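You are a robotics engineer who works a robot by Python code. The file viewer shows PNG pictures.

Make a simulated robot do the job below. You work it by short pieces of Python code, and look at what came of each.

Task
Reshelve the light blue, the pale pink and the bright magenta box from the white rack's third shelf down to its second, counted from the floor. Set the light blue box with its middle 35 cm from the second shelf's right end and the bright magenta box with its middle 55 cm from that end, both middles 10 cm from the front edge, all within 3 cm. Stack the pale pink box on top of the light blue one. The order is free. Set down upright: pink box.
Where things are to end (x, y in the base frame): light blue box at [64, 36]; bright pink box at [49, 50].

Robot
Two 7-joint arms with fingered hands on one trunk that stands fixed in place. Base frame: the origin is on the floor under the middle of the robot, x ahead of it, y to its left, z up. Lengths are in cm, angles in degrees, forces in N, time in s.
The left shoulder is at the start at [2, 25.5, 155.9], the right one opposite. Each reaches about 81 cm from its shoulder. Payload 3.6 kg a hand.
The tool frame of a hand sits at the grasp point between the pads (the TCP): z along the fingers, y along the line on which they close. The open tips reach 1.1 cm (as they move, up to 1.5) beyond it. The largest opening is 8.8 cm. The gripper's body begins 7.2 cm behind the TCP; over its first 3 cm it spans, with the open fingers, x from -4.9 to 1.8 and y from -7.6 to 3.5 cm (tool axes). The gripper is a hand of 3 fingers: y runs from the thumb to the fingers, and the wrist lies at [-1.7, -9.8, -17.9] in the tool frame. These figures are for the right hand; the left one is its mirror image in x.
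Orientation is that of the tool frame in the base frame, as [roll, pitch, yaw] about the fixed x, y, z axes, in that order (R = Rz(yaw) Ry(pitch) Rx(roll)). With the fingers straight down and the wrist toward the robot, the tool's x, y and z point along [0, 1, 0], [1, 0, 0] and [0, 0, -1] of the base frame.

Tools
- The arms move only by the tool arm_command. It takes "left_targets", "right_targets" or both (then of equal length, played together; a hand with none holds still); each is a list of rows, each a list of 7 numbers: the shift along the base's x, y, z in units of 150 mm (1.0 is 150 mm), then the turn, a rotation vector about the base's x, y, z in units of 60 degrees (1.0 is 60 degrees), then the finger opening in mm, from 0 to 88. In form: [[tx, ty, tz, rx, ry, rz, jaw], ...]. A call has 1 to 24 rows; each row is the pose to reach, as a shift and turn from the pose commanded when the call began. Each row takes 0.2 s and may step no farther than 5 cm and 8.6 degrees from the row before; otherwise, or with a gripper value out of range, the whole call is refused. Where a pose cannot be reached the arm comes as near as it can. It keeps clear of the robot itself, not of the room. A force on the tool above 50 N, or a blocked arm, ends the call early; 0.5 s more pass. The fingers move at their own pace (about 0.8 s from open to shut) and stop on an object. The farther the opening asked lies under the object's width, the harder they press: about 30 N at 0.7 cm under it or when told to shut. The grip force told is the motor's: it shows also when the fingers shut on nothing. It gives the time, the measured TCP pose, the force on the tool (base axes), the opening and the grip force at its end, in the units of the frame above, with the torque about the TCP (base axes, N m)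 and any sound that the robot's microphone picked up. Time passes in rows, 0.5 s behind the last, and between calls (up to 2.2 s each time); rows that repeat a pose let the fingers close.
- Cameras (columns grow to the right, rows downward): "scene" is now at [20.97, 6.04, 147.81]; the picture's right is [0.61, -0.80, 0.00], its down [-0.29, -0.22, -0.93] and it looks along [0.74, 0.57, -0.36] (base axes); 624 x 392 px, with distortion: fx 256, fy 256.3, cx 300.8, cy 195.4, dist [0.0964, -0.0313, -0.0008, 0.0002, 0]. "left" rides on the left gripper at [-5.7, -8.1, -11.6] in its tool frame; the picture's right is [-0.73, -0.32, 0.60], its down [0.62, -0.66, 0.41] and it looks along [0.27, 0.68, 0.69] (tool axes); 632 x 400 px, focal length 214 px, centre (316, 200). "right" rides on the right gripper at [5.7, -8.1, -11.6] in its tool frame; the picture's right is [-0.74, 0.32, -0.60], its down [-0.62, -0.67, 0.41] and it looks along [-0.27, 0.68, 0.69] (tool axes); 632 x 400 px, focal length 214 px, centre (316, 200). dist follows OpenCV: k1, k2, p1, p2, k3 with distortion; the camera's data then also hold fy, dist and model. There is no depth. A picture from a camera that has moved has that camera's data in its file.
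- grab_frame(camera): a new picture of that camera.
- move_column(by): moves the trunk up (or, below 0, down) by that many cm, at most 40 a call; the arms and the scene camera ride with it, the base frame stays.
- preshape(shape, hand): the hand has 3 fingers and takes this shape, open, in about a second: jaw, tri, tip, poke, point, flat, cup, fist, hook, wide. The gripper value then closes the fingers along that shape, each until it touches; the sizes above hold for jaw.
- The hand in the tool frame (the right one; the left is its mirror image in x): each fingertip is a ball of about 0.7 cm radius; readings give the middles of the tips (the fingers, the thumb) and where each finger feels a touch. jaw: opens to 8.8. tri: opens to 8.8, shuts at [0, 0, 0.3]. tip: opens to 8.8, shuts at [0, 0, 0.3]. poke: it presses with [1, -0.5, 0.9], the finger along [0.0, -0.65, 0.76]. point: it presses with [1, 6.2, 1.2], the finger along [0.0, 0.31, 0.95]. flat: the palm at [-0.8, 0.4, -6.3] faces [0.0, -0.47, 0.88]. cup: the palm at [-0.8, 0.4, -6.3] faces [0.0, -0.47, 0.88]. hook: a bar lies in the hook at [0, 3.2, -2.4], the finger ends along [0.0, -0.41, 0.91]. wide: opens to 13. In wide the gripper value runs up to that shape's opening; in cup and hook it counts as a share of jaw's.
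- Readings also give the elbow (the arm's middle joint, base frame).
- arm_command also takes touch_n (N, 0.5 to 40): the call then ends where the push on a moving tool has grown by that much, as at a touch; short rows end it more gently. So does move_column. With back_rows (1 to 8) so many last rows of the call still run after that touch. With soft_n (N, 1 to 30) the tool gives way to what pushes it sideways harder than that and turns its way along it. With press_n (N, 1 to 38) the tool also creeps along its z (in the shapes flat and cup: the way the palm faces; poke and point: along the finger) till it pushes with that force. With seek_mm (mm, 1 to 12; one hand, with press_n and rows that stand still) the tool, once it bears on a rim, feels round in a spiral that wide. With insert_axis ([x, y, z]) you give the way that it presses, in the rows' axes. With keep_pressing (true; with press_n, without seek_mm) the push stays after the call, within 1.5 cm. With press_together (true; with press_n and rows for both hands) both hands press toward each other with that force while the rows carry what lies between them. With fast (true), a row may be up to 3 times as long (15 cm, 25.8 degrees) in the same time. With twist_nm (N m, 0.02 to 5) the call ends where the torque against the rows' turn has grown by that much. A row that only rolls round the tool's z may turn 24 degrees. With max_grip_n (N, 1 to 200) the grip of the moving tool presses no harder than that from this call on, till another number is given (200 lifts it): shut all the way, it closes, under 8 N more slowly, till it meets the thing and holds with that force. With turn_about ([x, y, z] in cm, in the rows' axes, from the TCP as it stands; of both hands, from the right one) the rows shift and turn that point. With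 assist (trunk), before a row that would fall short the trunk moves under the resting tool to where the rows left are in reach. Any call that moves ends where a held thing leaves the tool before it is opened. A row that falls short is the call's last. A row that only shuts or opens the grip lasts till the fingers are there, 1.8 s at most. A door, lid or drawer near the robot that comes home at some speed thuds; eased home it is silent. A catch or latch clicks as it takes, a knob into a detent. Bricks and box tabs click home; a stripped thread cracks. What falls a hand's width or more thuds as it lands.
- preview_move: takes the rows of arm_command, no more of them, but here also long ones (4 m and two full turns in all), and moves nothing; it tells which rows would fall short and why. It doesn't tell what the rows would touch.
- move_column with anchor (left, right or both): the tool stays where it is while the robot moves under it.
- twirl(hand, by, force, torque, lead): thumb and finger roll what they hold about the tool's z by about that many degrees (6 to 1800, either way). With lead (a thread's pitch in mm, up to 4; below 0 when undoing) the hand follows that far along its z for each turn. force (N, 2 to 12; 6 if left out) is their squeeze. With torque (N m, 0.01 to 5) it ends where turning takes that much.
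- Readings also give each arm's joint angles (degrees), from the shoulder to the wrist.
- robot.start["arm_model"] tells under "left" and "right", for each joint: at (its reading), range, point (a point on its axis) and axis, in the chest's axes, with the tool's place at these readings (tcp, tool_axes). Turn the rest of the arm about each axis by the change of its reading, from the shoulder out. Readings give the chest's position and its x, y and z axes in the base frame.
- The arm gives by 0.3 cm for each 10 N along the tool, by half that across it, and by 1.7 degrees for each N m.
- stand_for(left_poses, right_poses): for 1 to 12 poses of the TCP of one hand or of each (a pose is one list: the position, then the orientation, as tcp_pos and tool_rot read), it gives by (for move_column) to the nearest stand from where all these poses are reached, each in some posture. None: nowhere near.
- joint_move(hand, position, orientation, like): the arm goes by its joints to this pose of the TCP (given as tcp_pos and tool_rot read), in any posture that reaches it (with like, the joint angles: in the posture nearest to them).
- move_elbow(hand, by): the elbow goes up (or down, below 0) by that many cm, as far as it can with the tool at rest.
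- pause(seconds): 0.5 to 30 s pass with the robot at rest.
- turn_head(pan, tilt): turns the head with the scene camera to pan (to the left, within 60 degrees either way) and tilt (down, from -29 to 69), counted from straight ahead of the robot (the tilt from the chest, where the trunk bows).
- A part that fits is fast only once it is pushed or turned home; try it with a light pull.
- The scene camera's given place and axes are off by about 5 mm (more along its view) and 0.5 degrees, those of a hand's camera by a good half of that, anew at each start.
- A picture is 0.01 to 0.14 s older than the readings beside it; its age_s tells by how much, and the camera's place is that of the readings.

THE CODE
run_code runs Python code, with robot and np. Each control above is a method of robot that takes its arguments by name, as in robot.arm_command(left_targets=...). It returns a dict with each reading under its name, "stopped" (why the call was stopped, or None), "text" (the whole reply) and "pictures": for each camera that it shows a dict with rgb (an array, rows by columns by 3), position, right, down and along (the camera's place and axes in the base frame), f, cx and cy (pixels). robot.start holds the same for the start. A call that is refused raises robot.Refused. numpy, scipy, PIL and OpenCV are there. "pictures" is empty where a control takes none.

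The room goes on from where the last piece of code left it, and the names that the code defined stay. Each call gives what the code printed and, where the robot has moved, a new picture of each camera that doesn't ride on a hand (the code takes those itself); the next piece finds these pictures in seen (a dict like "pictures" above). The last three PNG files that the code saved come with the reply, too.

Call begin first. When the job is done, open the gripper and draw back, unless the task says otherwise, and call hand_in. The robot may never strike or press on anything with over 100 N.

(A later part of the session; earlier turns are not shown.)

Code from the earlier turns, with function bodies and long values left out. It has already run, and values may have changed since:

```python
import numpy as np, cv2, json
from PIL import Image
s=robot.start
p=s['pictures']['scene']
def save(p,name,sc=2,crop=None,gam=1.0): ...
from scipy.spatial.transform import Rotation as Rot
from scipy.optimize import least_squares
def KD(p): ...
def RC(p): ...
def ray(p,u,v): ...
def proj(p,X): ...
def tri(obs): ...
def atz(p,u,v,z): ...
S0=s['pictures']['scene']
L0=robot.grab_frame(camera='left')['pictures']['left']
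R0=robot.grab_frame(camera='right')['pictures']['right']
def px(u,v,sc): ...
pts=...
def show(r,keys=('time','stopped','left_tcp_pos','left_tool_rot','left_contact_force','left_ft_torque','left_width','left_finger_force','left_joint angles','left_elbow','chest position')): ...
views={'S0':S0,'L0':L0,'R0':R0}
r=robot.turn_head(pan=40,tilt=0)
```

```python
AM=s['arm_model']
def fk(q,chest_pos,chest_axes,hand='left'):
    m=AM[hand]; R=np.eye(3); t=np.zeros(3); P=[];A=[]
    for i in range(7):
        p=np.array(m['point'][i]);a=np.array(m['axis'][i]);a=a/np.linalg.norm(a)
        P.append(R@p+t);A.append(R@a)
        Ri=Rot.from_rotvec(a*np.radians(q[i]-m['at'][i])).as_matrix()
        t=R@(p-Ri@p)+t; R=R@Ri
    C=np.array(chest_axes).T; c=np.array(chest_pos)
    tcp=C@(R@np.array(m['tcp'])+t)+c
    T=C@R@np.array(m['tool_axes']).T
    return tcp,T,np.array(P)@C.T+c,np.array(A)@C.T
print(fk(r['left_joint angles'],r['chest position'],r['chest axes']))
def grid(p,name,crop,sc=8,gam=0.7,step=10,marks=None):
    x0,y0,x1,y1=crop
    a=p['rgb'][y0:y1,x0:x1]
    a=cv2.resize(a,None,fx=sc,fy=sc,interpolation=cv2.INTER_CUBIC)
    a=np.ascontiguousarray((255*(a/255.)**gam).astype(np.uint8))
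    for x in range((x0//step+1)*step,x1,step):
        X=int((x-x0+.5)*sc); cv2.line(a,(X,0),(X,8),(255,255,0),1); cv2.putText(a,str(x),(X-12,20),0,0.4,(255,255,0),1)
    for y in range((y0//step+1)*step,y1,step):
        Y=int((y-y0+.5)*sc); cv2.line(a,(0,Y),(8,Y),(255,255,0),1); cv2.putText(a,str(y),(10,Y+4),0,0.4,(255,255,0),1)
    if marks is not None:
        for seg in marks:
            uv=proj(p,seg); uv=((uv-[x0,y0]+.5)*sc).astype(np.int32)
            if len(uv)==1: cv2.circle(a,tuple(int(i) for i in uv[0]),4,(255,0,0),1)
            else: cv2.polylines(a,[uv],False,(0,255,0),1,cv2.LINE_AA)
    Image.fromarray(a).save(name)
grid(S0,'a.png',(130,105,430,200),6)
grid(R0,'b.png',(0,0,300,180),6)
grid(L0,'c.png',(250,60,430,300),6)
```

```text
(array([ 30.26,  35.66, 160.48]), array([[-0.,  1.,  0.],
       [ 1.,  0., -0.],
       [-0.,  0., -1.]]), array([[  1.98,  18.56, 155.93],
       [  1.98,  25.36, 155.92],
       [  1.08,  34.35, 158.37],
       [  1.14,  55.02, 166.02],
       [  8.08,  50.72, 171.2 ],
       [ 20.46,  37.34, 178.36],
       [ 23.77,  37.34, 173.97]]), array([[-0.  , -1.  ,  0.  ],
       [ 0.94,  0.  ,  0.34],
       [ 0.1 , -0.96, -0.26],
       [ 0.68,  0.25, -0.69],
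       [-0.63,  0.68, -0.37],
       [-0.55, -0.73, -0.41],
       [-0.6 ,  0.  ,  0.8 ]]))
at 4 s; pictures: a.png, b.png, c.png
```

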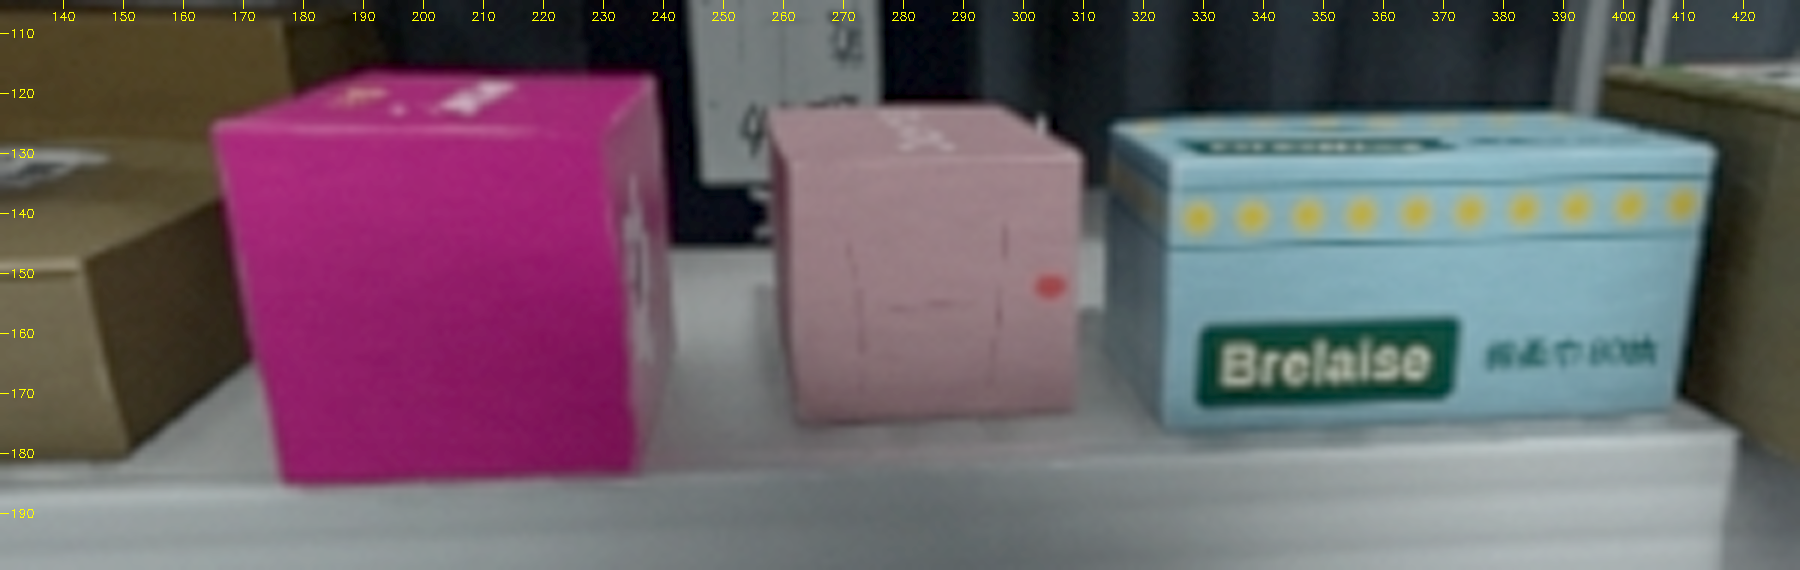

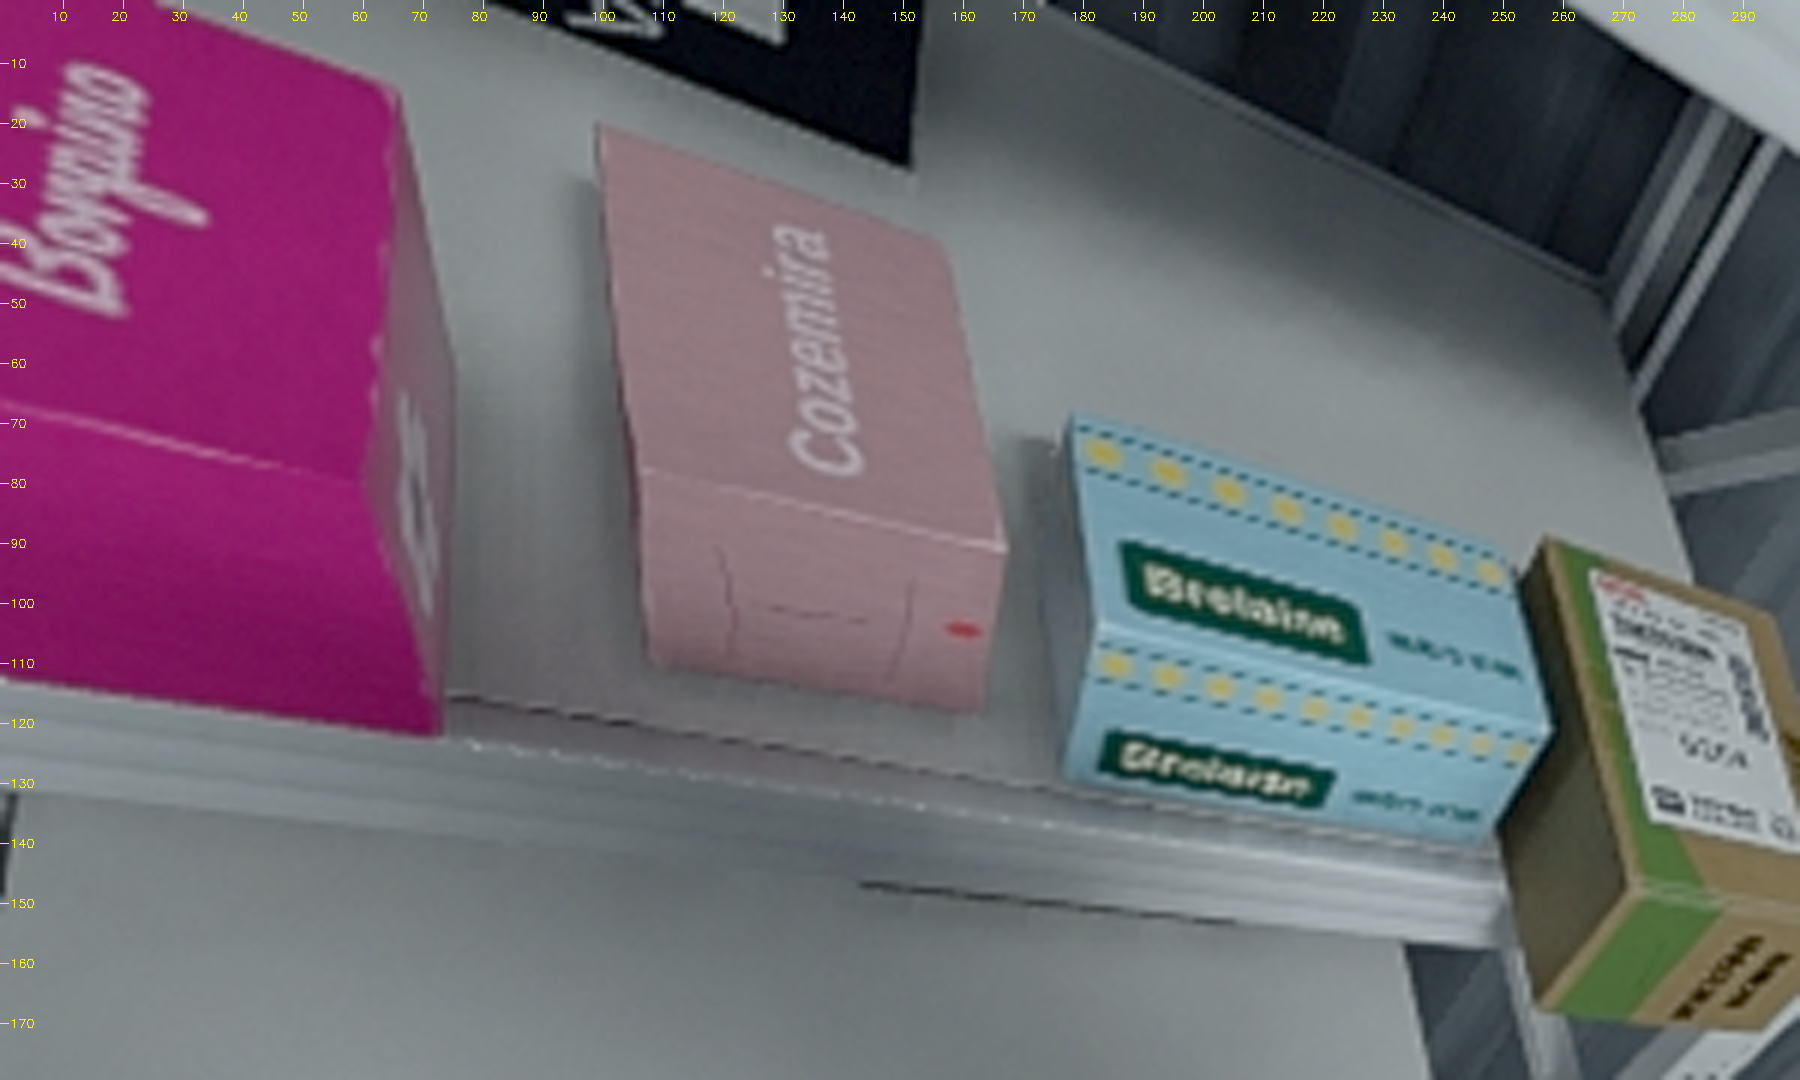

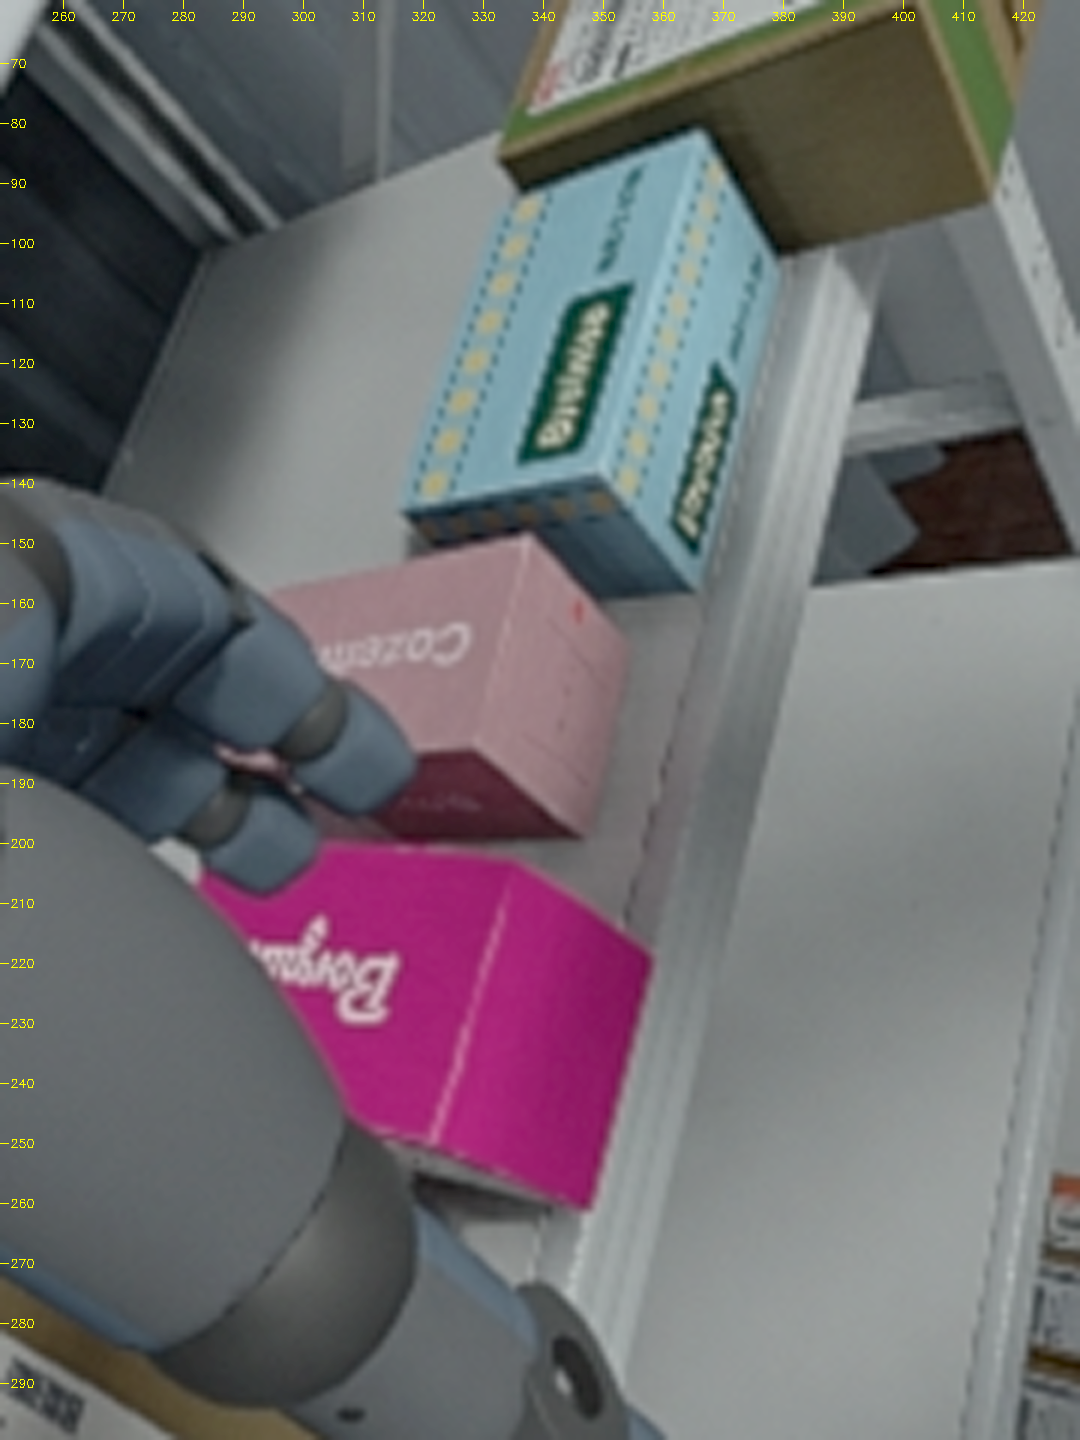

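```python
def cp(crop,sc,X,Y): return (crop[0]+(X+.5)/sc-.5, crop[1]+(Y+.5)/sc-.5)
A=lambda X,Y:('S0',*cp((130,105),6,X,Y)); B=lambda X,Y:('R0',*cp((0,0),6,X,Y)); C=lambda X,Y:('L0',*cp((250,60),6,X,Y))
s1=lambda X,Y:('S1',*px(X,Y,2.5)); s2=lambda X,Y:('S2',*px(X,Y,2.5)); s3=lambda X,Y:('S3',*px(X,Y,2.5))
# corner code: f/b, l/r, t/b
OBS={
('mag','flt'):[A(213,124),C(433,1146),s1(734,479),s3(468,617)],
('mag','frt'):[A(600,134),B(360,486),C(514,861),s1(866,482)],
('mag','flb'):[A(281,488),C(592,1212),s1(737,602),s3(470,768)],
('mag','frb'):[A(634,476),B(442,738),C(655,962),s1(865,613),s3(618,758)],
('mag','brt'):[A(656,73),B(399,90),s1(879,451),s3(640,579)],
('mag','blt'):[A(360,69)],
('pink','flt'):[A(789,160),B(640,467),C(474,749)],
('pink','frt'):[A(1083,152),B(1007,550),C(530,533),s1(1075,493),s3(808,613)],
('pink','flb'):[A(797,424),B(651,662),C(584,839),s1(932,598),s3(688,730)],
('pink','frb'):[A(1076,413),B(983,714),C(630,645),s1(1064,605),s3(807,724)],
('pink','blt'):[A(768,110),B(596,122),s1(919,463),s3(682,589)],
('pink','brt'):[A(1000,104),B(945,243),s1(1027,464)],
('blue','flt'):[A(1171,167),B(1097,626),C(600,472)],
('blue','frt'):[A(1717,148),B(1553,728),C(702,127),s1(1468,514),s3(1073,618)],
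('blue','flb'):[A(1166,432),B(1064,778),C(697,592),s1(1117,625),s3(848,738)],
('blue','frb'):[A(1674,412),B(1482,843),C(780,262),s1(1444,650),s3(1074,731)],
('blue','blt'):[A(1112,122),B(1070,412),C(403,511),s1(1084,479),s3(820,596)],
('pt','reddot'):[A(1050,287),B(962,630),C(578,610),s1(1056,550),s3(797,670)],
('pt','sh2fr'):[('S0',*px(1345,1072,3)),('L0',*px(868,306,2)),s2(1103,493)],
('pt','socket'):[('S0',*px(1670,1027,3)),s2(1357,483),('R0',*px(618,379,2))],
('pt','redbit'):[s2(1049,915),('L0',*px(1038,413,2)),('R0',*px(452,577,2))],
('pt','blackbr'):[B(912,170),s3(760,633)],
('pt','greenblt'):[A(1603,68),B(1547,537),C(499,157),s1(1377,467),s3(1020,579)],
('pt','greenflb'):[B(1540,1008),C(992,203),s3(1180,795),('S0',*px(1328,567,3))],
}
def corner(b,c):
    cx,cy,yaw,w,d,h,z0=b  # yaw: direction of depth axis
    n=np.array([np.cos(np.radians(yaw)),np.sin(np.radians(yaw)),0]); a=np.array([-n[1],n[0],0])
    return np.array([cx,cy,z0])+n*d/2*(1 if c[0]=='b' else -1)+a*w/2*(1 if c[1]=='l' else -1)+np.array([0,0,h if c[2]=='t' else 0])
def corr(p,c):
    R=RC(p); q=dict(p); q['position']=np.array(p['position'])+R.T@c[:3]
    R2=Rot.from_rotvec(np.radians(c[3:])).as_matrix()@R
    q['right'],q['down'],q['along']=R2; return q
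ptn=[k[1] for k in OBS if k[0]=='pt']
x0=np.r_[np.zeros(18),134.6,[48,46,47,8.4,13.3,8.8],[60,40,47,8.4,13.2,7.5],[67,27,47,16,9.5,7.5]]
x0=np.r_[x0,np.concatenate([tri([(views[v],a,b) for v,a,b in OBS[('pt',n)]])[0] for n in ptn])]
def unpack(x):
    cam={'S':x[:6],'L':x[6:12],'R':x[12:18]}
    bx={n:np.r_[x[19+6*i:25+6*i],x[18]] for i,n in enumerate(('mag','pink','blue'))}
    P={n:x[37+3*i:40+3*i] for i,n in enumerate(ptn)}
    return cam,bx,P
def res(x,verbose=False):
    cam,bx,P=unpack(x); V={k:corr(p,cam[k[0]]) for k,p in views.items()}; out=[]
    for (o,c),l in OBS.items():
        X=P[c] if o=='pt' else corner(bx[o],c)
        for v,a,b in l:
            e=proj(V[v],X)[0]-[a,b]; out+=list(e/0.6)
            if verbose and np.abs(e).max()>1.2: print(o,c,v,e)
    out+=list(cam['S']/[.35,.35,.6,.35,.35,.35])+list(cam['L']/[.2,.2,.3,.2,.2,.2])+list(cam['R']/[.2,.2,.3,.2,.2,.2])
    out.append((P['redbit'][2]-0.3)/0.3)
    return np.array(out)
sol=least_squares(res,x0,loss='soft_l1'); res(sol.x,True)
CAM,BX,PT=unpack(sol.x); print(CAM);print(BX);print(PT)
```

```text
mag flt S1 [ 0.37 -2.64]
mag frt S1 [ 1.34 -1.77]
mag blt S0 [1.36 1.1 ]
blue frb L0 [-0.02  1.58]
{'S': array([ 0.26, -0.3 , -0.13,  0.3 , -0.34,  0.15]), 'L': array([ 0.07,  0.11, -0.37,  0.4 , -0.12, -0.07]), 'R': array([ 0.22,  0.06, -0.27,  0.04, -0.02,  0.18])}
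{'mag': array([ 48.15,  46.02,  44.48,   8.77,  13.96,   8.97, 134.54]), 'pink': array([ 59.86,  39.94,  48.08,   8.45,  13.3 ,   7.68, 134.54]), 'blue': array([ 67.38,  26.62,  45.49,  15.85,   9.23,   7.72, 134.54])}
{'reddot': array([ 57.9 ,  32.71, 138.4 ]), 'sh2fr': array([81.35,  4.85, 86.27]), 'socket': array([169.09, -33.51,  37.4 ]), 'redbit': array([ 68.8 , -25.38,   0.3 ]), 'blackbr': array([ 78.29,  52.47, 134.42]), 'greenblt': array([ 77.06,  23.53, 143.62]), 'greenflb': array([ 64.53,  11.28, 134.32])}
at 4 s; pictures: none, as the robot has not moved
```

```python
V={k:corr(p,CAM[k[0]]) for k,p in views.items()}
def az(o,z): return atz(V[o[0]],o[1],o[2],z)
print('sh3 edge',[az(o,134.5) for o in (A(10,487),A(700,476),A(1200,452),A(1730,432),B(470,742),B(1000,815),B(1490,880),C(578,1240),C(835,255),s1(255,567))])
for z in (86,86.5,87):
  print('sh2 edge',z,[az(o,z) for o in (s2(1103,497),s2(800,517),s2(484,537),s2(150,560))])
print('seam',az(s2(484,532),86.5),az(s2(521,350),86.5), 'backright',az(s2(976,266),86.5),az(s2(1098,487),86.5))
print('brown s2',az(s2(443,530),86.5),az(s2(458,468),86.5))
print('brown s3',az(A(128,460),134.5),az(s1(683,584),134.5),az(s3(404,753),134.5),az(A(252,360),134.5),az(s1(733,535),134.5))
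```

```text
sh3 edge [array([ 35.99,  49.49, 134.5 ]), array([ 47.31,  36.63, 134.5 ]), array([ 57.45,  27.03, 134.5 ]), array([ 68.38,  15.75, 134.5 ]), array([ 46.78,  37.66, 134.5 ]), array([ 55.6 ,  28.94, 134.5 ]), array([ 68.39,  16.48, 134.5 ]), array([ 39.62,  45.05, 134.5 ]), array([ 68.2 ,  16.02, 134.5 ]), array([ 12.66,  71.67, 134.5 ])]
sh2 edge 86 [array([81.2 ,  4.37, 86.  ]), array([56.82, 28.78, 86.  ]), array([32.63, 53.37, 86.  ]), array([10.08, 76.05, 86.  ])]
sh2 edge 86.5 [array([80.66,  4.38, 86.5 ]), array([56.5 , 28.58, 86.5 ]), array([32.52, 52.95, 86.5 ]), array([10.16, 75.44, 86.5 ])]
sh2 edge 87 [array([80.13,  4.39, 87.  ]), array([56.18, 28.37, 87.  ]), array([32.4 , 52.53, 87.  ]), array([10.24, 74.82, 87.  ])]
seam [32.91 53.51 86.5 ] [54.68 75.62 86.5 ] backright [114.23  37.53  86.5 ] [81.75  5.35 86.5 ]
brown s2 [30.33 57.01 86.5 ] [36.51 63.48 86.5 ]
brown s3 [ 38.79  49.49 134.5 ] [ 38.75  49.6  134.5 ] [ 38.76  49.65 134.5 ] [ 46.21  57.09 134.5 ] [ 49.34  60.2  134.5 ]
at 4 s; pictures: none, as the robot has not moved
```

```python
U=np.array([-1,1,0])/2**.5; N=np.array([1,1,0])/2**.5; Z=np.array([0,0,1.])
def W(u,v,z): return u*U+v*N+z*Z
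def uvz(X): X=np.array(X,float); return np.stack([X@U,X@N,X[...,2]],-1)
def atv(p,a,b,v):
    o,d=ray(p,a,b); return o+d*(v-o@N)/(d@N)
for o in (s3(800,265),s3(1300,275),s3(500,255),s3(800,191),s1(700,103),s3(800,830),s3(400,862),s2(600,77)):
    print(o[0],uvz(atv(V[o[0]],o[1],o[2],59.8)))
def RM(rot): return Rot.from_euler('xyz',rot,degrees=True).as_matrix()
def EU(R): return [float(a) for a in Rot.from_matrix(R).as_euler('xyz',degrees=True)]
def frame(y,z):
    y=np.array(y,float);z=np.array(z,float);z/=np.linalg.norm(z);y=y-z*(y@z);y/=np.linalg.norm(y)
    return np.c_[np.cross(y,z),y,z]
def pose(p,R): return [float(a) for a in p]+EU(R)
Rb=frame(N,-Z)
def Rside(t): return frame(-U,N*np.cos(np.radians(t))-Z*np.sin(np.radians(t)))
for nm,ps in {'blue pick':[pose(W(-28.8,66.5,138.8),Rb),pose(W(-28.8,66.5,145),Rb),pose(W(-28.8,48,145),Rb)],
 'blue place':[pose(W(-19.5,70.3,90.7),Rb),pose(W(-19.5,50,97),Rb)],
 'pink pick':[pose(W(-14.1,70.3,139),Rside(60)),pose(W(-14.1,48,142),Rside(60))],
 'pink place':[pose(W(-19.5,70,99),Rside(60)),pose(W(-19.5,48,102),Rside(60))],
 'mag pick':[pose(W(-1.5,66.3,140),Rside(60)),pose(W(-1.5,48,143),Rside(60))],
 'mag place':[pose(W(0.7,70,92),Rside(60)),pose(W(0.7,48,96),Rside(60))]}.items():
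    print(nm,robot.stand_for(left_poses=ps)['text'])
r=robot.turn_head(pan=-40,tilt=40)
save(robot.grab_frame(camera='scene')['pictures']['scene'],'a.png',2,gam=0.7)
r=robot.turn_head(pan=35,tilt=5)
```

```text
S3 [-17.22  59.8  165.62]
S3 [-50.41  59.8  165.43]
S3 [  1.18  59.8  165.42]
S3 [-17.18  59.8  170.17]
S1 [  5.04  59.8  165.5 ]
S3 [-17.31  59.8  129.6 ]
S3 [  6.64  59.8  129.25]
S2 [ -5.51  59.8  129.55]
blue pick by: None
blue place by: -50.0
pink pick by: 0.0
pink place by: -40.0
mag pick by: -10.0
mag place by: -20.0
at 8 s; pictures: scene, a.png
```

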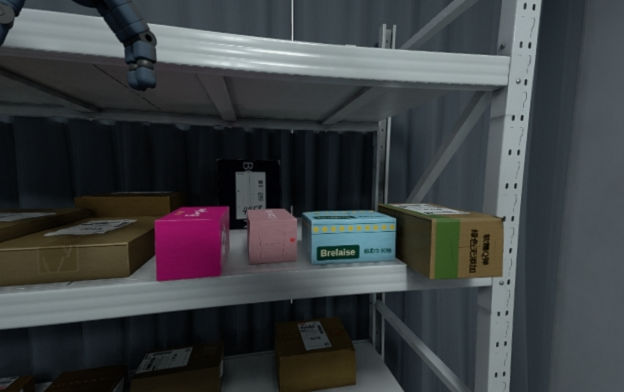

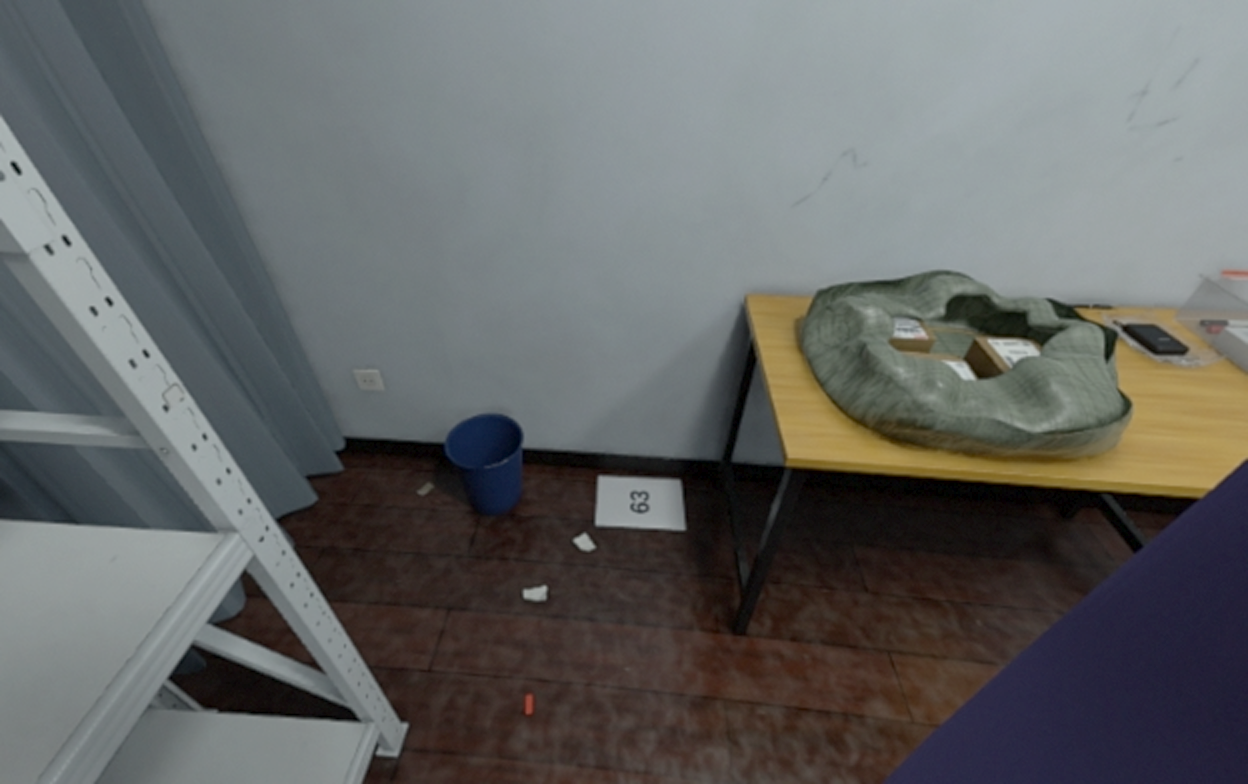

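```python
LIM={h:np.array(AM[h]['range']) for h in AM}
def ik(p,R,chest,axes=np.eye(3),q0=None,hand='left',elbow_z=None,wq=0.002):
    q0=np.array(q0 if q0 is not None else AM[hand]['at'],float)
    L=LIM[hand]
    def f(q):
        t,T,P,A=fk(q,chest,axes,hand)
        o=np.r_[t-p,20*Rot.from_matrix(T@R.T).as_rotvec(),wq*(q-q0)]
        if elbow_z is not None: o=np.r_[o,0.03*(P[3][2]-elbow_z)]
        return o
    so=least_squares(f,np.clip(q0,L[:,0]+3,L[:,1]-3),bounds=(L[:,0]+2,L[:,1]-2),max_nfev=60)
    return so.x,np.linalg.norm(so.fun[:6])
rng=np.random.default_rng(0)
def allik(p,R,chest,n=10,hand='left'):
    out=[]
    for i in range(n):
        L=LIM[hand]; q0=rng.uniform(L[:,0],L[:,1])
        q,e=ik(p,R,chest,q0=q0,hand=hand,wq=0.0003); out.append((e,q))
    out.sort(key=lambda t:t[0]); return out
ch=np.array([0.23,0.1,155.85])
for e,q in allik(W(-28.8,66.5,138.8),Rb,ch,12):
    print(round(e,2),q.round(0),uvz(fk(q,ch,np.eye(3))[2][[3,5]]).round(0).tolist())
for nm,ps in {'a':[pose(W(-28.8,66.5,138.8),Rb)],'b':[pose(W(-28.8,66.5,145),Rb)],'c':[pose(W(-28.8,48,145),Rb)]}.items():
    print(nm,robot.stand_for(left_poses=ps)['text'])
```

```text
0.0 [  85.   17.  -75.   46. -138.   85. -107.] [[-1.0, 46.0, 154.0], [-27.0, 57.0, 157.0]]
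0.0 [ 74.  11. -42.  46.  13. -91.  61.] [[-2.0, 44.0, 150.0], [-27.0, 57.0, 157.0]]
0.0 [ 103.   14. -126.   46.  -95.   68.  -99.] [[-1.0, 44.0, 162.0], [-27.0, 57.0, 157.0]]
0.0 [ 106.  -21.  134.   46. -154.  -45.   44.] [[-11.0, 34.0, 162.0], [-27.0, 57.0, 157.0]]
0.0 [ 103.   14. -125.   46.  -96.   68.  -99.] [[-1.0, 45.0, 161.0], [-27.0, 57.0, 157.0]]
0.0 [  91.   18.  -91.   46. -124.   80. -103.] [[-0.0, 46.0, 157.0], [-27.0, 57.0, 157.0]]
0.0 [ 106.  -21.  134.   46. -154.  -45.   44.] [[-11.0, 34.0, 162.0], [-27.0, 57.0, 157.0]]
0.0 [  73.  -18.   36.   46.  118.   78. -148.] [[-10.0, 35.0, 149.0], [-27.0, 57.0, 157.0]]
0.0 [ 108.   10. -141.   46.   99.  -61.   81.] [[-2.0, 43.0, 163.0], [-27.0, 57.0, 157.0]]
7.95 [ -64.  145.   50.   83. -107.   55.  -81.] [[10.0, 48.0, 166.0], [-16.0, 55.0, 157.0]]
7.96 [-64. 145.  50.  83.  73. -55.  99.] [[10.0, 48.0, 166.0], [-16.0, 55.0, 157.0]]
16.74 [  87.   10.    0.    4. -162.   57.  170.] [[-1.0, 45.0, 157.0], [-18.0, 69.0, 155.0]]
a by: None
b by: None
c by: 0.0
at 8 s; pictures: scene
```

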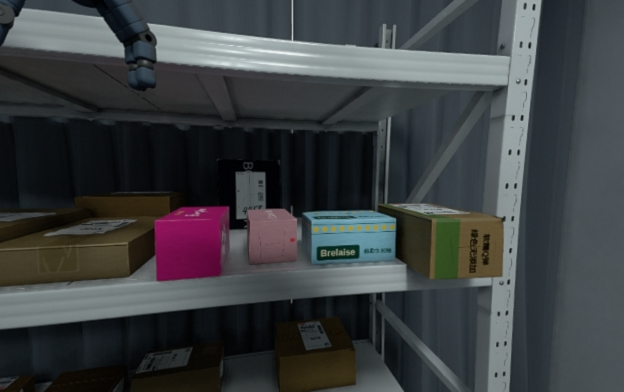

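```python
ST={'r':r}
def upd(r): ST['r']=r; return r
def cur(hand='left'):
    r=ST['r']; return np.array(r[hand+'_tcp_pos']),RM(r[hand+'_tool_rot'])
def rows_to(wps,jaw,hand='left',step=2.5,ang=6,base=None):
    p0,R0_=base if base is not None else cur(hand); rows=[]; p,R=p0,R0_
    for (p1,R1) in wps:
        rv=Rot.from_matrix(R1@R.T).as_rotvec()
        n=int(max(1,np.ceil(np.linalg.norm(p1-p)/step),np.ceil(np.degrees(np.linalg.norm(rv))/ang)))
        for i in range(1,n+1):
            pi=p+(p1-p)*i/n; Ri=Rot.from_rotvec(rv*i/n).as_matrix()@R
            rows.append([float(a) for a in np.r_[(pi-p0)/15,np.degrees(Rot.from_matrix(Ri@R0_.T).as_rotvec())/60,jaw]])
        p,R=p1,R1
    return rows
def rep(r,hand='left'):
    p=np.array(r[hand+'_tcp_pos'])
    print('t',r['time'],'stop',r['stopped'],'uvz',uvz(p),'rot',r[hand+'_tool_rot'],'F',r[hand+'_contact_force'],'T',r[hand+'_ft_torque'],'w',r[hand+'_width'],'g',r[hand+'_finger_force'])
    print('   q',r[hand+'_joint angles'],'elbow',uvz(r[hand+'_elbow']),'chest',r['chest position'])
    known=('time','left_','right_','trunk','chest','head')
    for l in r['text'].split('\n'):
        if not l.startswith(known) or 'touch' in l: print('   !',l)
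def go(wps,jaw,hand='left',step=2.5,ang=6,**kw):
    rows=rows_to(wps,jaw,hand,step,ang); assert len(rows)<=24,len(rows)
    r=upd(robot.arm_command(**{hand+'_targets':rows},**kw)); rep(r,hand); return r
def pv(wps,jaw=88,hand='left',step=4,ang=8):
    rows=rows_to(wps,jaw,hand,step,ang)
    print(len(rows),robot.preview_move(**{hand+'_targets':rows})['text'])
pR,RR=cur('right')
Rz=lambda a:Rot.from_euler('z',a,degrees=True).as_matrix()
pv([(np.array([38,-25,163.]),Rz(45)@RR)],hand='right')
pv([(np.array([38,-25,163.]),Rz(20)@RR)],hand='right')
pv([(W(-28.8,48,146),Rb),(W(-28.8,66.5,146),Rb),(W(-28.8,66.5,138.8),Rb)])
```

```text
8 every row is in reach
right fingertips at the last pose, as now bent (base frame): [[40.8, -20.9, 162.8], [42.2, -22.3, 162.8], [34.2, -28.8, 163.0]]
8 every row is in reach
right fingertips at the last pose, as now bent (base frame): [[42.3, -22.5, 162.8], [43.0, -24.4, 162.8], [33.1, -26.9, 163.0]]
16 left hand would fall short: row 8, 9, 10, 11, 12, 13, 14, 15, 16 (row 8: joint 1, 2 at its end (1 is at the shoulder); short by 3.9 cm and 5.0 degrees; another posture of the arm reaches the last pose; with assist the robot looks for a place from which the rows are in reach)
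left fingertips at the last pose, as now bent (base frame): [[71.5, 29.3, 138.7], [70.1, 30.7, 138.7], [63.6, 22.8, 138.9]]
at 8 s; pictures: scene
```

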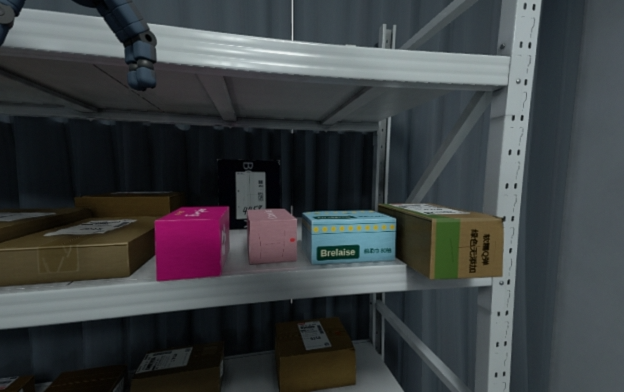

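```python
r=go([(np.array([38,-25,163.]),Rz(40)@RR)],88,hand='right')
rep(r)
q=robot.grab_frame(camera='right')['pictures']['right']; save(q,'a.png',2,gam=0.7)
def Rblue(t): # fingers tilted t degrees from straight down toward the shelf
    c,s_=np.cos(np.radians(t)),np.sin(np.radians(t)); return frame(N*c+Z*s_,-Z*c+N*s_)
for t in (0,10,20):
  for nm,ps in {'a':[pose(W(-28.8,66.5,138.8),Rblue(t))],'b':[pose(W(-28.8,66.5,145),Rblue(t))],'c':[pose(W(-28.8,48,145),Rblue(t))]}.items():
    print(t,nm,robot.stand_for(left_poses=ps)['text'])
```

```text
t 11.4 stop None uvz [-44.51   8.96 163.13] rot [179.9, -0.1, 129.7] F [-0.2, -1.2, 0.7] T [0.05, 0.03, -0.01] w 8.73 g 0.1
   q [119.0, 62.2, -75.0, 110.2, -70.8, 85.8, -163.9] elbow [-48.3  -24.79 164.76] chest [0.29, 0.02, 155.87]
   ! right joints allow a turn about the tool's z of: [160.0, -10.0]
t 11.4 stop None uvz [  3.69  46.88 160.1 ] rot [-179.9, 0.0, 90.1] F [-0.5, -0.6, -0.3] T [-0.05, 0.03, -0.02] w 8.76 g 0.1
   q [20.2, 105.8, 23.2, 128.6, 105.4, -85.0, 43.4] elbow [ 38.35  39.85 166.17] chest [0.29, 0.02, 155.87]
   ! right joints allow a turn about the tool's z of: [160.0, -10.0]
0 a by: None
0 b by: None
0 c by: 0.0
10 a by: 0.0
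10 b by: 0.0
10 c by: 0.0
20 a by: 0.0
20 b by: 0.0
20 c by: 0.0
at 11 s; pictures: scene, a.png
```

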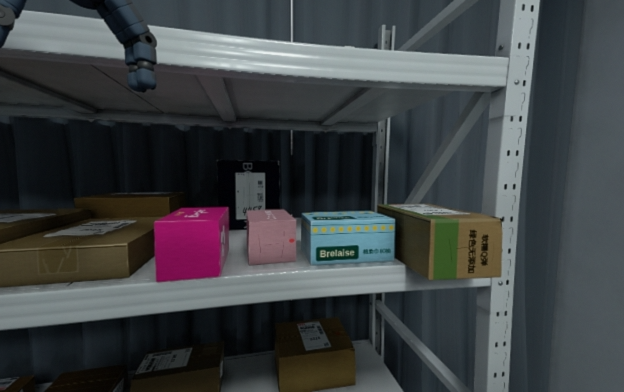

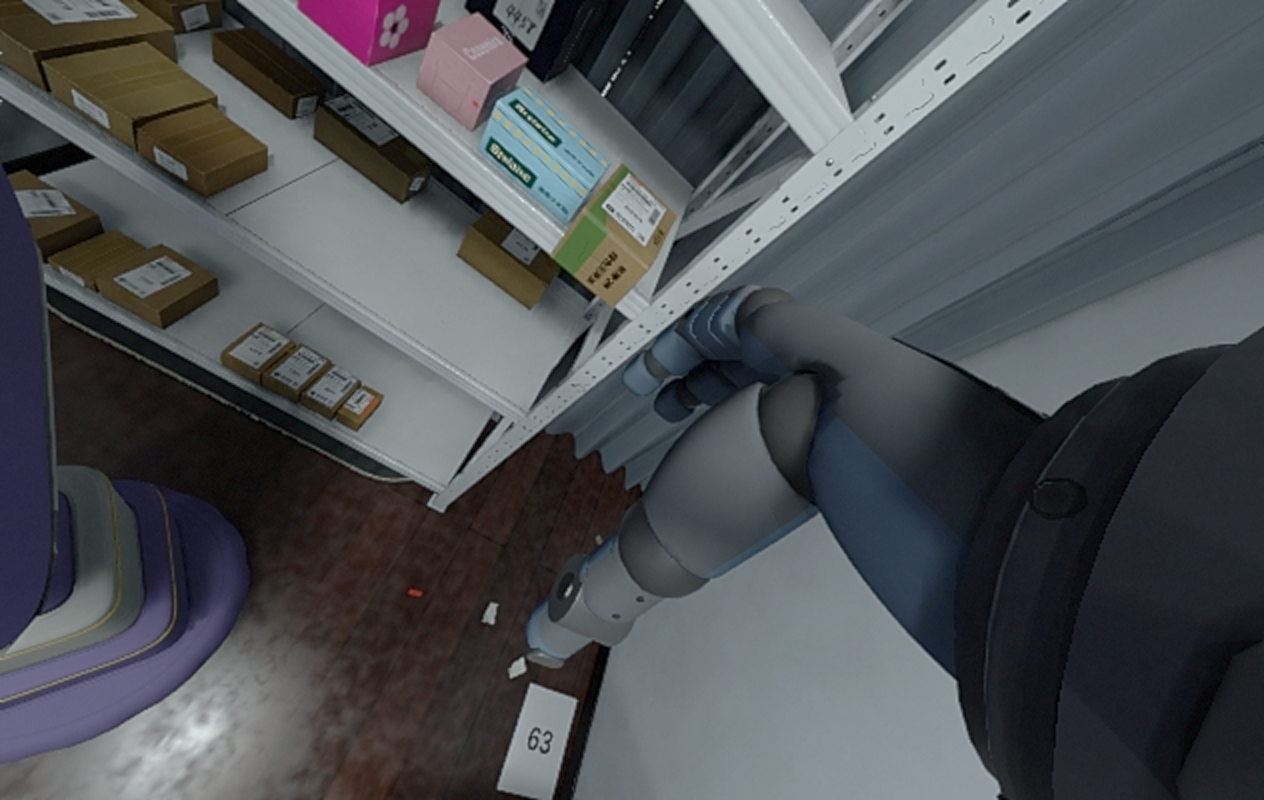

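```python
views['R1']=q
pL,RL=cur()
pv([(W(0,44,152),RL)])
r=go([(W(0,44,152),RL)],88)
r=upd(robot.move_elbow(hand='left',by=-20)); rep(r)
pv([(W(-28.8,48,146),Rb),(W(-28.8,66.5,146),Rb),(W(-28.8,66.5,138.8),Rb)])
```

```text
3 every row is in reach
left fingertips at the last pose, as now bent (base frame): [[36.1, 30.2, 151.9], [36.1, 32.2, 151.9], [25.9, 31.1, 152.1]]
t 13.2 stop None uvz [  0.05  43.93 152.26] rot [-179.9, 0.0, 90.1] F [0.2, 0.3, 0.7] T [0.0, -0.02, -0.01] w 8.76 g 0.1
   q [11.6, 107.4, 19.5, 142.7, 94.2, -73.3, 58.9] elbow [ 36.78  40.66 166.49] chest [0.3, 0.02, 155.87]
   ! left joints allow a turn about the tool's z of: [230.0, -120.0]
t 15.7 stop None uvz [  0.05  43.95 152.3 ] rot [-179.9, 0.0, 90.1] F [0.4, 0.1, 0.3] T [-0.01, -0.01, 0.0] w 8.76 g 0.0
   q [-47.1, 97.1, 84.7, 142.3, 90.9, -89.8, 59.4] elbow [ 34.54  44.96 159.94] chest [0.33, 0.02, 155.53]
   ! left hand out of reach, approached as far as the arm can: row 1
15 left hand would fall short: row 7, 8, 9, 10, 11, 12, 13, 14, 15 (row 7: joint 1, 2 at its end (1 is at the shoulder); short by 3.4 cm and 5.0 degrees; another posture of the arm reaches the last pose; with assist the robot looks for a place from which the rows are in reach)
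left fingertips at the last pose, as now bent (base frame): [[71.7, 29.6, 138.4], [70.2, 31.0, 138.4], [63.7, 23.1, 138.6]]
at 16 s; pictures: scene
```

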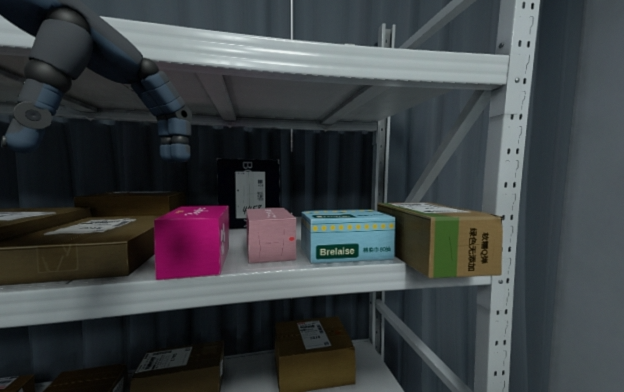

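```python
def chest(): return np.array(ST['r']['chest position']),np.array(ST['r']['chest axes'])
HP=np.array([[0,-6,0],[1,6,0.5],[-1,6,0.5],[4.7,6,-4],[-2,6,-4],[4.7,-7.6,-8],[-5.7,-8.1,-11.6],[0,3.5,-10]])
def simj(q0,q1,n=10):
    c,ax=chest()
    for t in np.linspace(0,1,n+1):
        q=np.array(q0)*(1-t)+np.array(q1)*t
        p,T,P,A=fk(q,c,ax); h=uvz(p+HP@T.T)
        print(round(t,1),'tcp',uvz(p).round(0),'hand vmax',h[:,1].max().round(1),'wrist',uvz(P[5]).round(0),'elbow',uvz(P[3]).round(0))
q0=np.array(ST['r']['left_joint angles']); c,ax=chest()
pT,RT=W(-6,44,149),Rblue(15)
q1,e=ik(pT,RT,c,ax,q0=[70,65,-50,120,80,-85,70],elbow_z=150); print(q1,e)
simj(q0,q1)
```

```text
[ 127.81   47.01 -108.39  142.     76.04 -113.    129.6 ] 0.35751162788565516
0.0 tcp [  0.  44. 152.] hand vmax 51.2 wrist [  8.  38. 170.] elbow [ 34.  45. 160.]
0.1 tcp [  2.  45. 151.] hand vmax 53.0 wrist [ 10.  39. 169.] elbow [ 36.  43. 158.]
0.2 tcp [  3.  46. 150.] hand vmax 53.7 wrist [ 11.  40. 168.] elbow [ 37.  43. 156.]
0.3 tcp [  2.  46. 148.] hand vmax 53.4 wrist [ 11.  41. 166.] elbow [ 36.  43. 153.]
0.4 tcp [  1.  45. 147.] hand vmax 52.3 wrist [  9.  41. 165.] elbow [ 34.  45. 151.]
0.5 tcp [ -2.  43. 146.] hand vmax 50.8 wrist [  7.  41. 164.] elbow [ 31.  46. 150.]
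0.6 tcp [ -5.  41. 146.] hand vmax 49.0 wrist [  4.  39. 164.] elbow [ 27.  48. 151.]
0.7 tcp [ -7.  40. 146.] hand vmax 47.5 wrist [  0.  36. 165.] elbow [ 23.  50. 153.]
0.8 tcp [ -8.  40. 146.] hand vmax 46.9 wrist [ -2.  34. 165.] elbow [ 20.  50. 158.]
0.9 tcp [ -8.  41. 147.] hand vmax 47.5 wrist [ -4.  31. 164.] elbow [ 18.  50. 163.]
1.0 tcp [ -6.  44. 149.] hand vmax 50.1 wrist [ -5.  30. 164.] elbow [ 18.  48. 169.]
at 16 s; pictures: none, as the robot has not moved
```

```python
for pT,RT,ez in ((W(-20,45,147),Rblue(0),160),(W(-28.8,46,147),Rblue(0),158),(W(-12,46,147),Rblue(0),162)):
    q1,e=ik(pT,RT,c,ax,q0=[90,45,-90,100,70,-95,90],elbow_z=ez); print(q1,e)
    simj(q0,q1)
```

```text
[ 103.07   32.22  -88.18  109.88   70.28 -113.    115.2 ] 0.0034553545771894476
0.0 tcp [  0.  44. 152.] hand vmax 51.2 wrist [  8.  38. 170.] elbow [ 34.  45. 160.]
0.1 tcp [  3.  47. 152.] hand vmax 54.8 wrist [ 10.  41. 170.] elbow [ 37.  43. 158.]
0.2 tcp [  4.  49. 150.] hand vmax 56.9 wrist [ 12.  44. 168.] elbow [ 37.  43. 154.]
0.3 tcp [  3.  50. 148.] hand vmax 57.8 wrist [ 12.  47. 166.] elbow [ 37.  43. 150.]
0.4 tcp [  1.  50. 145.] hand vmax 57.6 wrist [ 11.  49. 163.] elbow [ 34.  44. 147.]
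0.5 tcp [ -3.  49. 144.] hand vmax 57.4 wrist [  7.  50. 162.] elbow [ 30.  46. 145.]
0.6 tcp [ -8.  48. 143.] hand vmax 56.1 wrist [  1.  49. 161.] elbow [ 25.  47. 145.]
0.7 tcp [-13.  46. 143.] hand vmax 53.9 wrist [ -5.  47. 162.] elbow [ 20.  49. 147.]
0.8 tcp [-16.  44. 144.] hand vmax 51.4 wrist [-10.  43. 163.] elbow [ 15.  50. 150.]
0.9 tcp [-19.  43. 145.] hand vmax 50.5 wrist [-15.  39. 164.] elbow [ 10.  50. 156.]
1.0 tcp [-20.  45. 147.] hand vmax 51.0 wrist [-18.  35. 165.] elbow [  7.  49. 162.]
[  96.71   17.78  -82.2    86.92   59.6  -113.    104.38] 0.0024349622087948787
0.0 tcp [  0.  44. 152.] hand vmax 51.2 wrist [  8.  38. 170.] elbow [ 34.  45. 160.]
0.1 tcp [  3.  48. 152.] hand vmax 56.2 wrist [ 11.  42. 170.] elbow [ 37.  43. 157.]
0.2 tcp [  5.  52. 150.] hand vmax 59.5 wrist [ 14.  47. 168.] elbow [ 38.  42. 153.]
0.3 tcp [  5.  54. 147.] hand vmax 61.2 wrist [ 14.  51. 164.] elbow [ 37.  42. 148.]
0.4 tcp [  2.  55. 143.] hand vmax 62.4 wrist [ 12.  54. 161.] elbow [ 33.  43. 144.]
0.5 tcp [ -4.  54. 141.] hand vmax 62.5 wrist [  7.  55. 158.] elbow [ 28.  45. 142.]
0.6 tcp [-10.  52. 140.] hand vmax 61.0 wrist [ -1.  55. 157.] elbow [ 22.  47. 141.]
0.7 tcp [-17.  49. 140.] hand vmax 58.3 wrist [ -9.  52. 158.] elbow [ 15.  48. 143.]
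0.8 tcp [-22.  47. 141.] hand vmax 54.9 wrist [-17.  48. 161.] elbow [  9.  49. 147.]
0.9 tcp [-26.  45. 143.] hand vmax 52.5 wrist [-23.  42. 163.] elbow [  4.  48. 153.]
1.0 tcp [-29.  46. 147.] hand vmax 52.0 wrist [-27.  36. 165.] elbow [ -0.  46. 160.]
[ 105.91   46.59  -88.98  125.02   73.38 -113.    116.16] 0.0009226732891861447
0.0 tcp [  0.  44. 152.] hand vmax 51.2 wrist [  8.  38. 170.] elbow [ 34.  45. 160.]
0.1 tcp [  2.  46. 152.] hand vmax 53.8 wrist [ 10.  40. 170.] elbow [ 36.  43. 158.]
0.2 tcp [  3.  47. 150.] hand vmax 55.4 wrist [ 11.  42. 168.] elbow [ 37.  43. 156.]
0.3 tcp [  3.  48. 148.] hand vmax 56.0 wrist [ 11.  44. 167.] elbow [ 37.  43. 153.]
0.4 tcp [  2.  48. 147.] hand vmax 55.8 wrist [ 10.  45. 165.] elbow [ 35.  44. 150.]
0.5 tcp [ -1.  48. 145.] hand vmax 55.0 wrist [  8.  46. 164.] elbow [ 32.  45. 149.]
0.6 tcp [ -4.  46. 145.] hand vmax 53.8 wrist [  4.  45. 163.] elbow [ 28.  47. 148.]
0.7 tcp [ -7.  45. 144.] hand vmax 52.5 wrist [ -0.  44. 164.] elbow [ 24.  49. 150.]
0.8 tcp [-10.  44. 145.] hand vmax 51.6 wrist [ -4.  41. 164.] elbow [ 21.  50. 152.]
0.9 tcp [-12.  44. 145.] hand vmax 51.3 wrist [ -8.  39. 165.] elbow [ 17.  51. 157.]
1.0 tcp [-12.  46. 147.] hand vmax 52.0 wrist [-10.  36. 165.] elbow [ 15.  50. 162.]
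at 16 s; pictures: none, as the robot has not moved
```

```python
for pT,RT,ez in ((W(-4,42,147),RL,156),(W(-8,42,148),RL,160),(W(-8,42,148),RL,165)):
    q1,e=ik(pT,RT,c,ax,q0=[90,65,-60,130,80,-95,60],elbow_z=ez); print(q1,e)
    simj(q0,q1)
```

```text
[ 82.79  70.97 -55.43 142.    78.77 -96.31  66.37] 1.568470792203108
0.0 tcp [  0.  44. 152.] hand vmax 51.2 wrist [  8.  38. 170.] elbow [ 34.  45. 160.]
0.1 tcp [  1.  45. 152.] hand vmax 52.4 wrist [  9.  39. 170.] elbow [ 36.  44. 159.]
0.2 tcp [  2.  46. 151.] hand vmax 53.3 wrist [ 10.  39. 169.] elbow [ 36.  43. 158.]
0.3 tcp [  3.  46. 150.] hand vmax 53.8 wrist [ 10.  40. 168.] elbow [ 37.  43. 157.]
0.4 tcp [  3.  46. 150.] hand vmax 54.0 wrist [ 11.  41. 168.] elbow [ 37.  43. 155.]
0.5 tcp [  2.  46. 149.] hand vmax 53.9 wrist [ 10.  41. 167.] elbow [ 36.  44. 154.]
0.6 tcp [  1.  45. 148.] hand vmax 53.5 wrist [  9.  41. 166.] elbow [ 35.  45. 153.]
0.7 tcp [ -1.  45. 148.] hand vmax 52.8 wrist [  8.  41. 166.] elbow [ 33.  46. 153.]
0.8 tcp [ -2.  44. 147.] hand vmax 52.0 wrist [  6.  40. 166.] elbow [ 31.  47. 153.]
0.9 tcp [ -4.  43. 147.] hand vmax 51.2 wrist [  5.  39. 166.] elbow [ 30.  48. 154.]
1.0 tcp [ -5.  43. 147.] hand vmax 50.5 wrist [  3.  38. 166.] elbow [ 28.  49. 156.]
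[101.15  65.73 -76.19 140.91  75.79 -91.81  73.79] 0.0005254683427767575
0.0 tcp [  0.  44. 152.] hand vmax 51.2 wrist [  8.  38. 170.] elbow [ 34.  45. 160.]
0.1 tcp [  1.  45. 152.] hand vmax 52.6 wrist [  9.  39. 170.] elbow [ 36.  44. 159.]
0.2 tcp [  2.  46. 151.] hand vmax 53.6 wrist [ 10.  40. 169.] elbow [ 37.  43. 158.]
0.3 tcp [  2.  46. 150.] hand vmax 54.1 wrist [ 11.  41. 168.] elbow [ 37.  43. 156.]
0.4 tcp [  1.  46. 149.] hand vmax 54.1 wrist [ 10.  41. 167.] elbow [ 36.  44. 154.]
0.5 tcp [ -0.  46. 149.] hand vmax 53.7 wrist [  9.  41. 166.] elbow [ 35.  44. 153.]
0.6 tcp [ -2.  45. 148.] hand vmax 53.0 wrist [  8.  41. 166.] elbow [ 33.  46. 152.]
0.7 tcp [ -4.  44. 148.] hand vmax 51.9 wrist [  6.  40. 165.] elbow [ 31.  47. 153.]
0.8 tcp [ -6.  43. 148.] hand vmax 50.8 wrist [  4.  39. 166.] elbow [ 29.  48. 154.]
0.9 tcp [ -7.  42. 148.] hand vmax 49.9 wrist [  2.  38. 166.] elbow [ 27.  49. 156.]
1.0 tcp [ -8.  42. 148.] hand vmax 49.6 wrist [  0.  36. 166.] elbow [ 25.  49. 159.]
[121.18  66.13 -98.25 140.91  77.96 -83.37  75.77] 0.0016213826729368657
0.0 tcp [  0.  44. 152.] hand vmax 51.2 wrist [  8.  38. 170.] elbow [ 34.  45. 160.]
0.1 tcp [  1.  45. 152.] hand vmax 52.5 wrist [  9.  39. 170.] elbow [ 36.  44. 159.]
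0.2 tcp [  2.  45. 151.] hand vmax 53.3 wrist [ 10.  40. 169.] elbow [ 37.  43. 158.]
0.3 tcp [  1.  46. 150.] hand vmax 53.7 wrist [ 10.  41. 168.] elbow [ 37.  43. 156.]
0.4 tcp [  0.  45. 149.] hand vmax 53.4 wrist [ 10.  41. 167.] elbow [ 36.  44. 154.]
0.5 tcp [ -2.  44. 149.] hand vmax 52.7 wrist [  9.  41. 166.] elbow [ 34.  45. 153.]
0.6 tcp [ -4.  43. 148.] hand vmax 51.6 wrist [  7.  41. 166.] elbow [ 33.  46. 153.]
0.7 tcp [ -6.  42. 148.] hand vmax 50.4 wrist [  5.  40. 166.] elbow [ 30.  47. 154.]
0.8 tcp [ -7.  41. 148.] hand vmax 49.4 wrist [  3.  38. 166.] elbow [ 28.  48. 157.]
0.9 tcp [ -8.  41. 148.] hand vmax 49.0 wrist [  1.  37. 166.] elbow [ 27.  49. 160.]
1.0 tcp [ -8.  42. 148.] hand vmax 49.6 wrist [  0.  36. 166.] elbow [ 26.  48. 163.]
at 16 s; pictures: none, as the robot has not moved
```

```python
def jm(p,R,like,hand='left'):
    r=upd(robot.joint_move(hand=hand,position=[float(a) for a in p],orientation=EU(R),like=[float(a) for a in like])); rep(r,hand); return r
r=jm(pT,RT,q1)
for t in (0,5,10):
    pv([(W(-28.8,50,146),Rblue(t)),(W(-28.8,66.5,146),Rblue(t)),(W(-28.8,66.5,138.8),Rblue(t))])
```

```text
t 22.5 stop None uvz [ -8.    41.99 148.11] rot [-179.9, 0.0, 89.8] F [-0.5, -0.1, 0.0] T [-0.03, -0.03, 0.02] w 8.76 g 0.1
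   q [115.5, 66.2, -92.3, 141.5, 77.1, -85.7, 75.7] elbow [ 25.87  48.8  162.55] chest [0.31, -0.07, 155.89]
13 every row is in reach
left fingertips at the last pose, as now bent (base frame): [[71.7, 29.6, 138.4], [70.3, 31.0, 138.4], [63.8, 23.0, 138.6]]
13 every row is in reach
left fingertips at the last pose, as now bent (base frame): [[71.7, 29.6, 138.8], [70.3, 31.0, 138.8], [63.8, 23.1, 138.1]]
13 every row is in reach
left fingertips at the last pose, as now bent (base frame): [[71.7, 29.6, 139.3], [70.3, 31.0, 139.3], [63.9, 23.1, 137.7]]
at 22 s; pictures: scene
```

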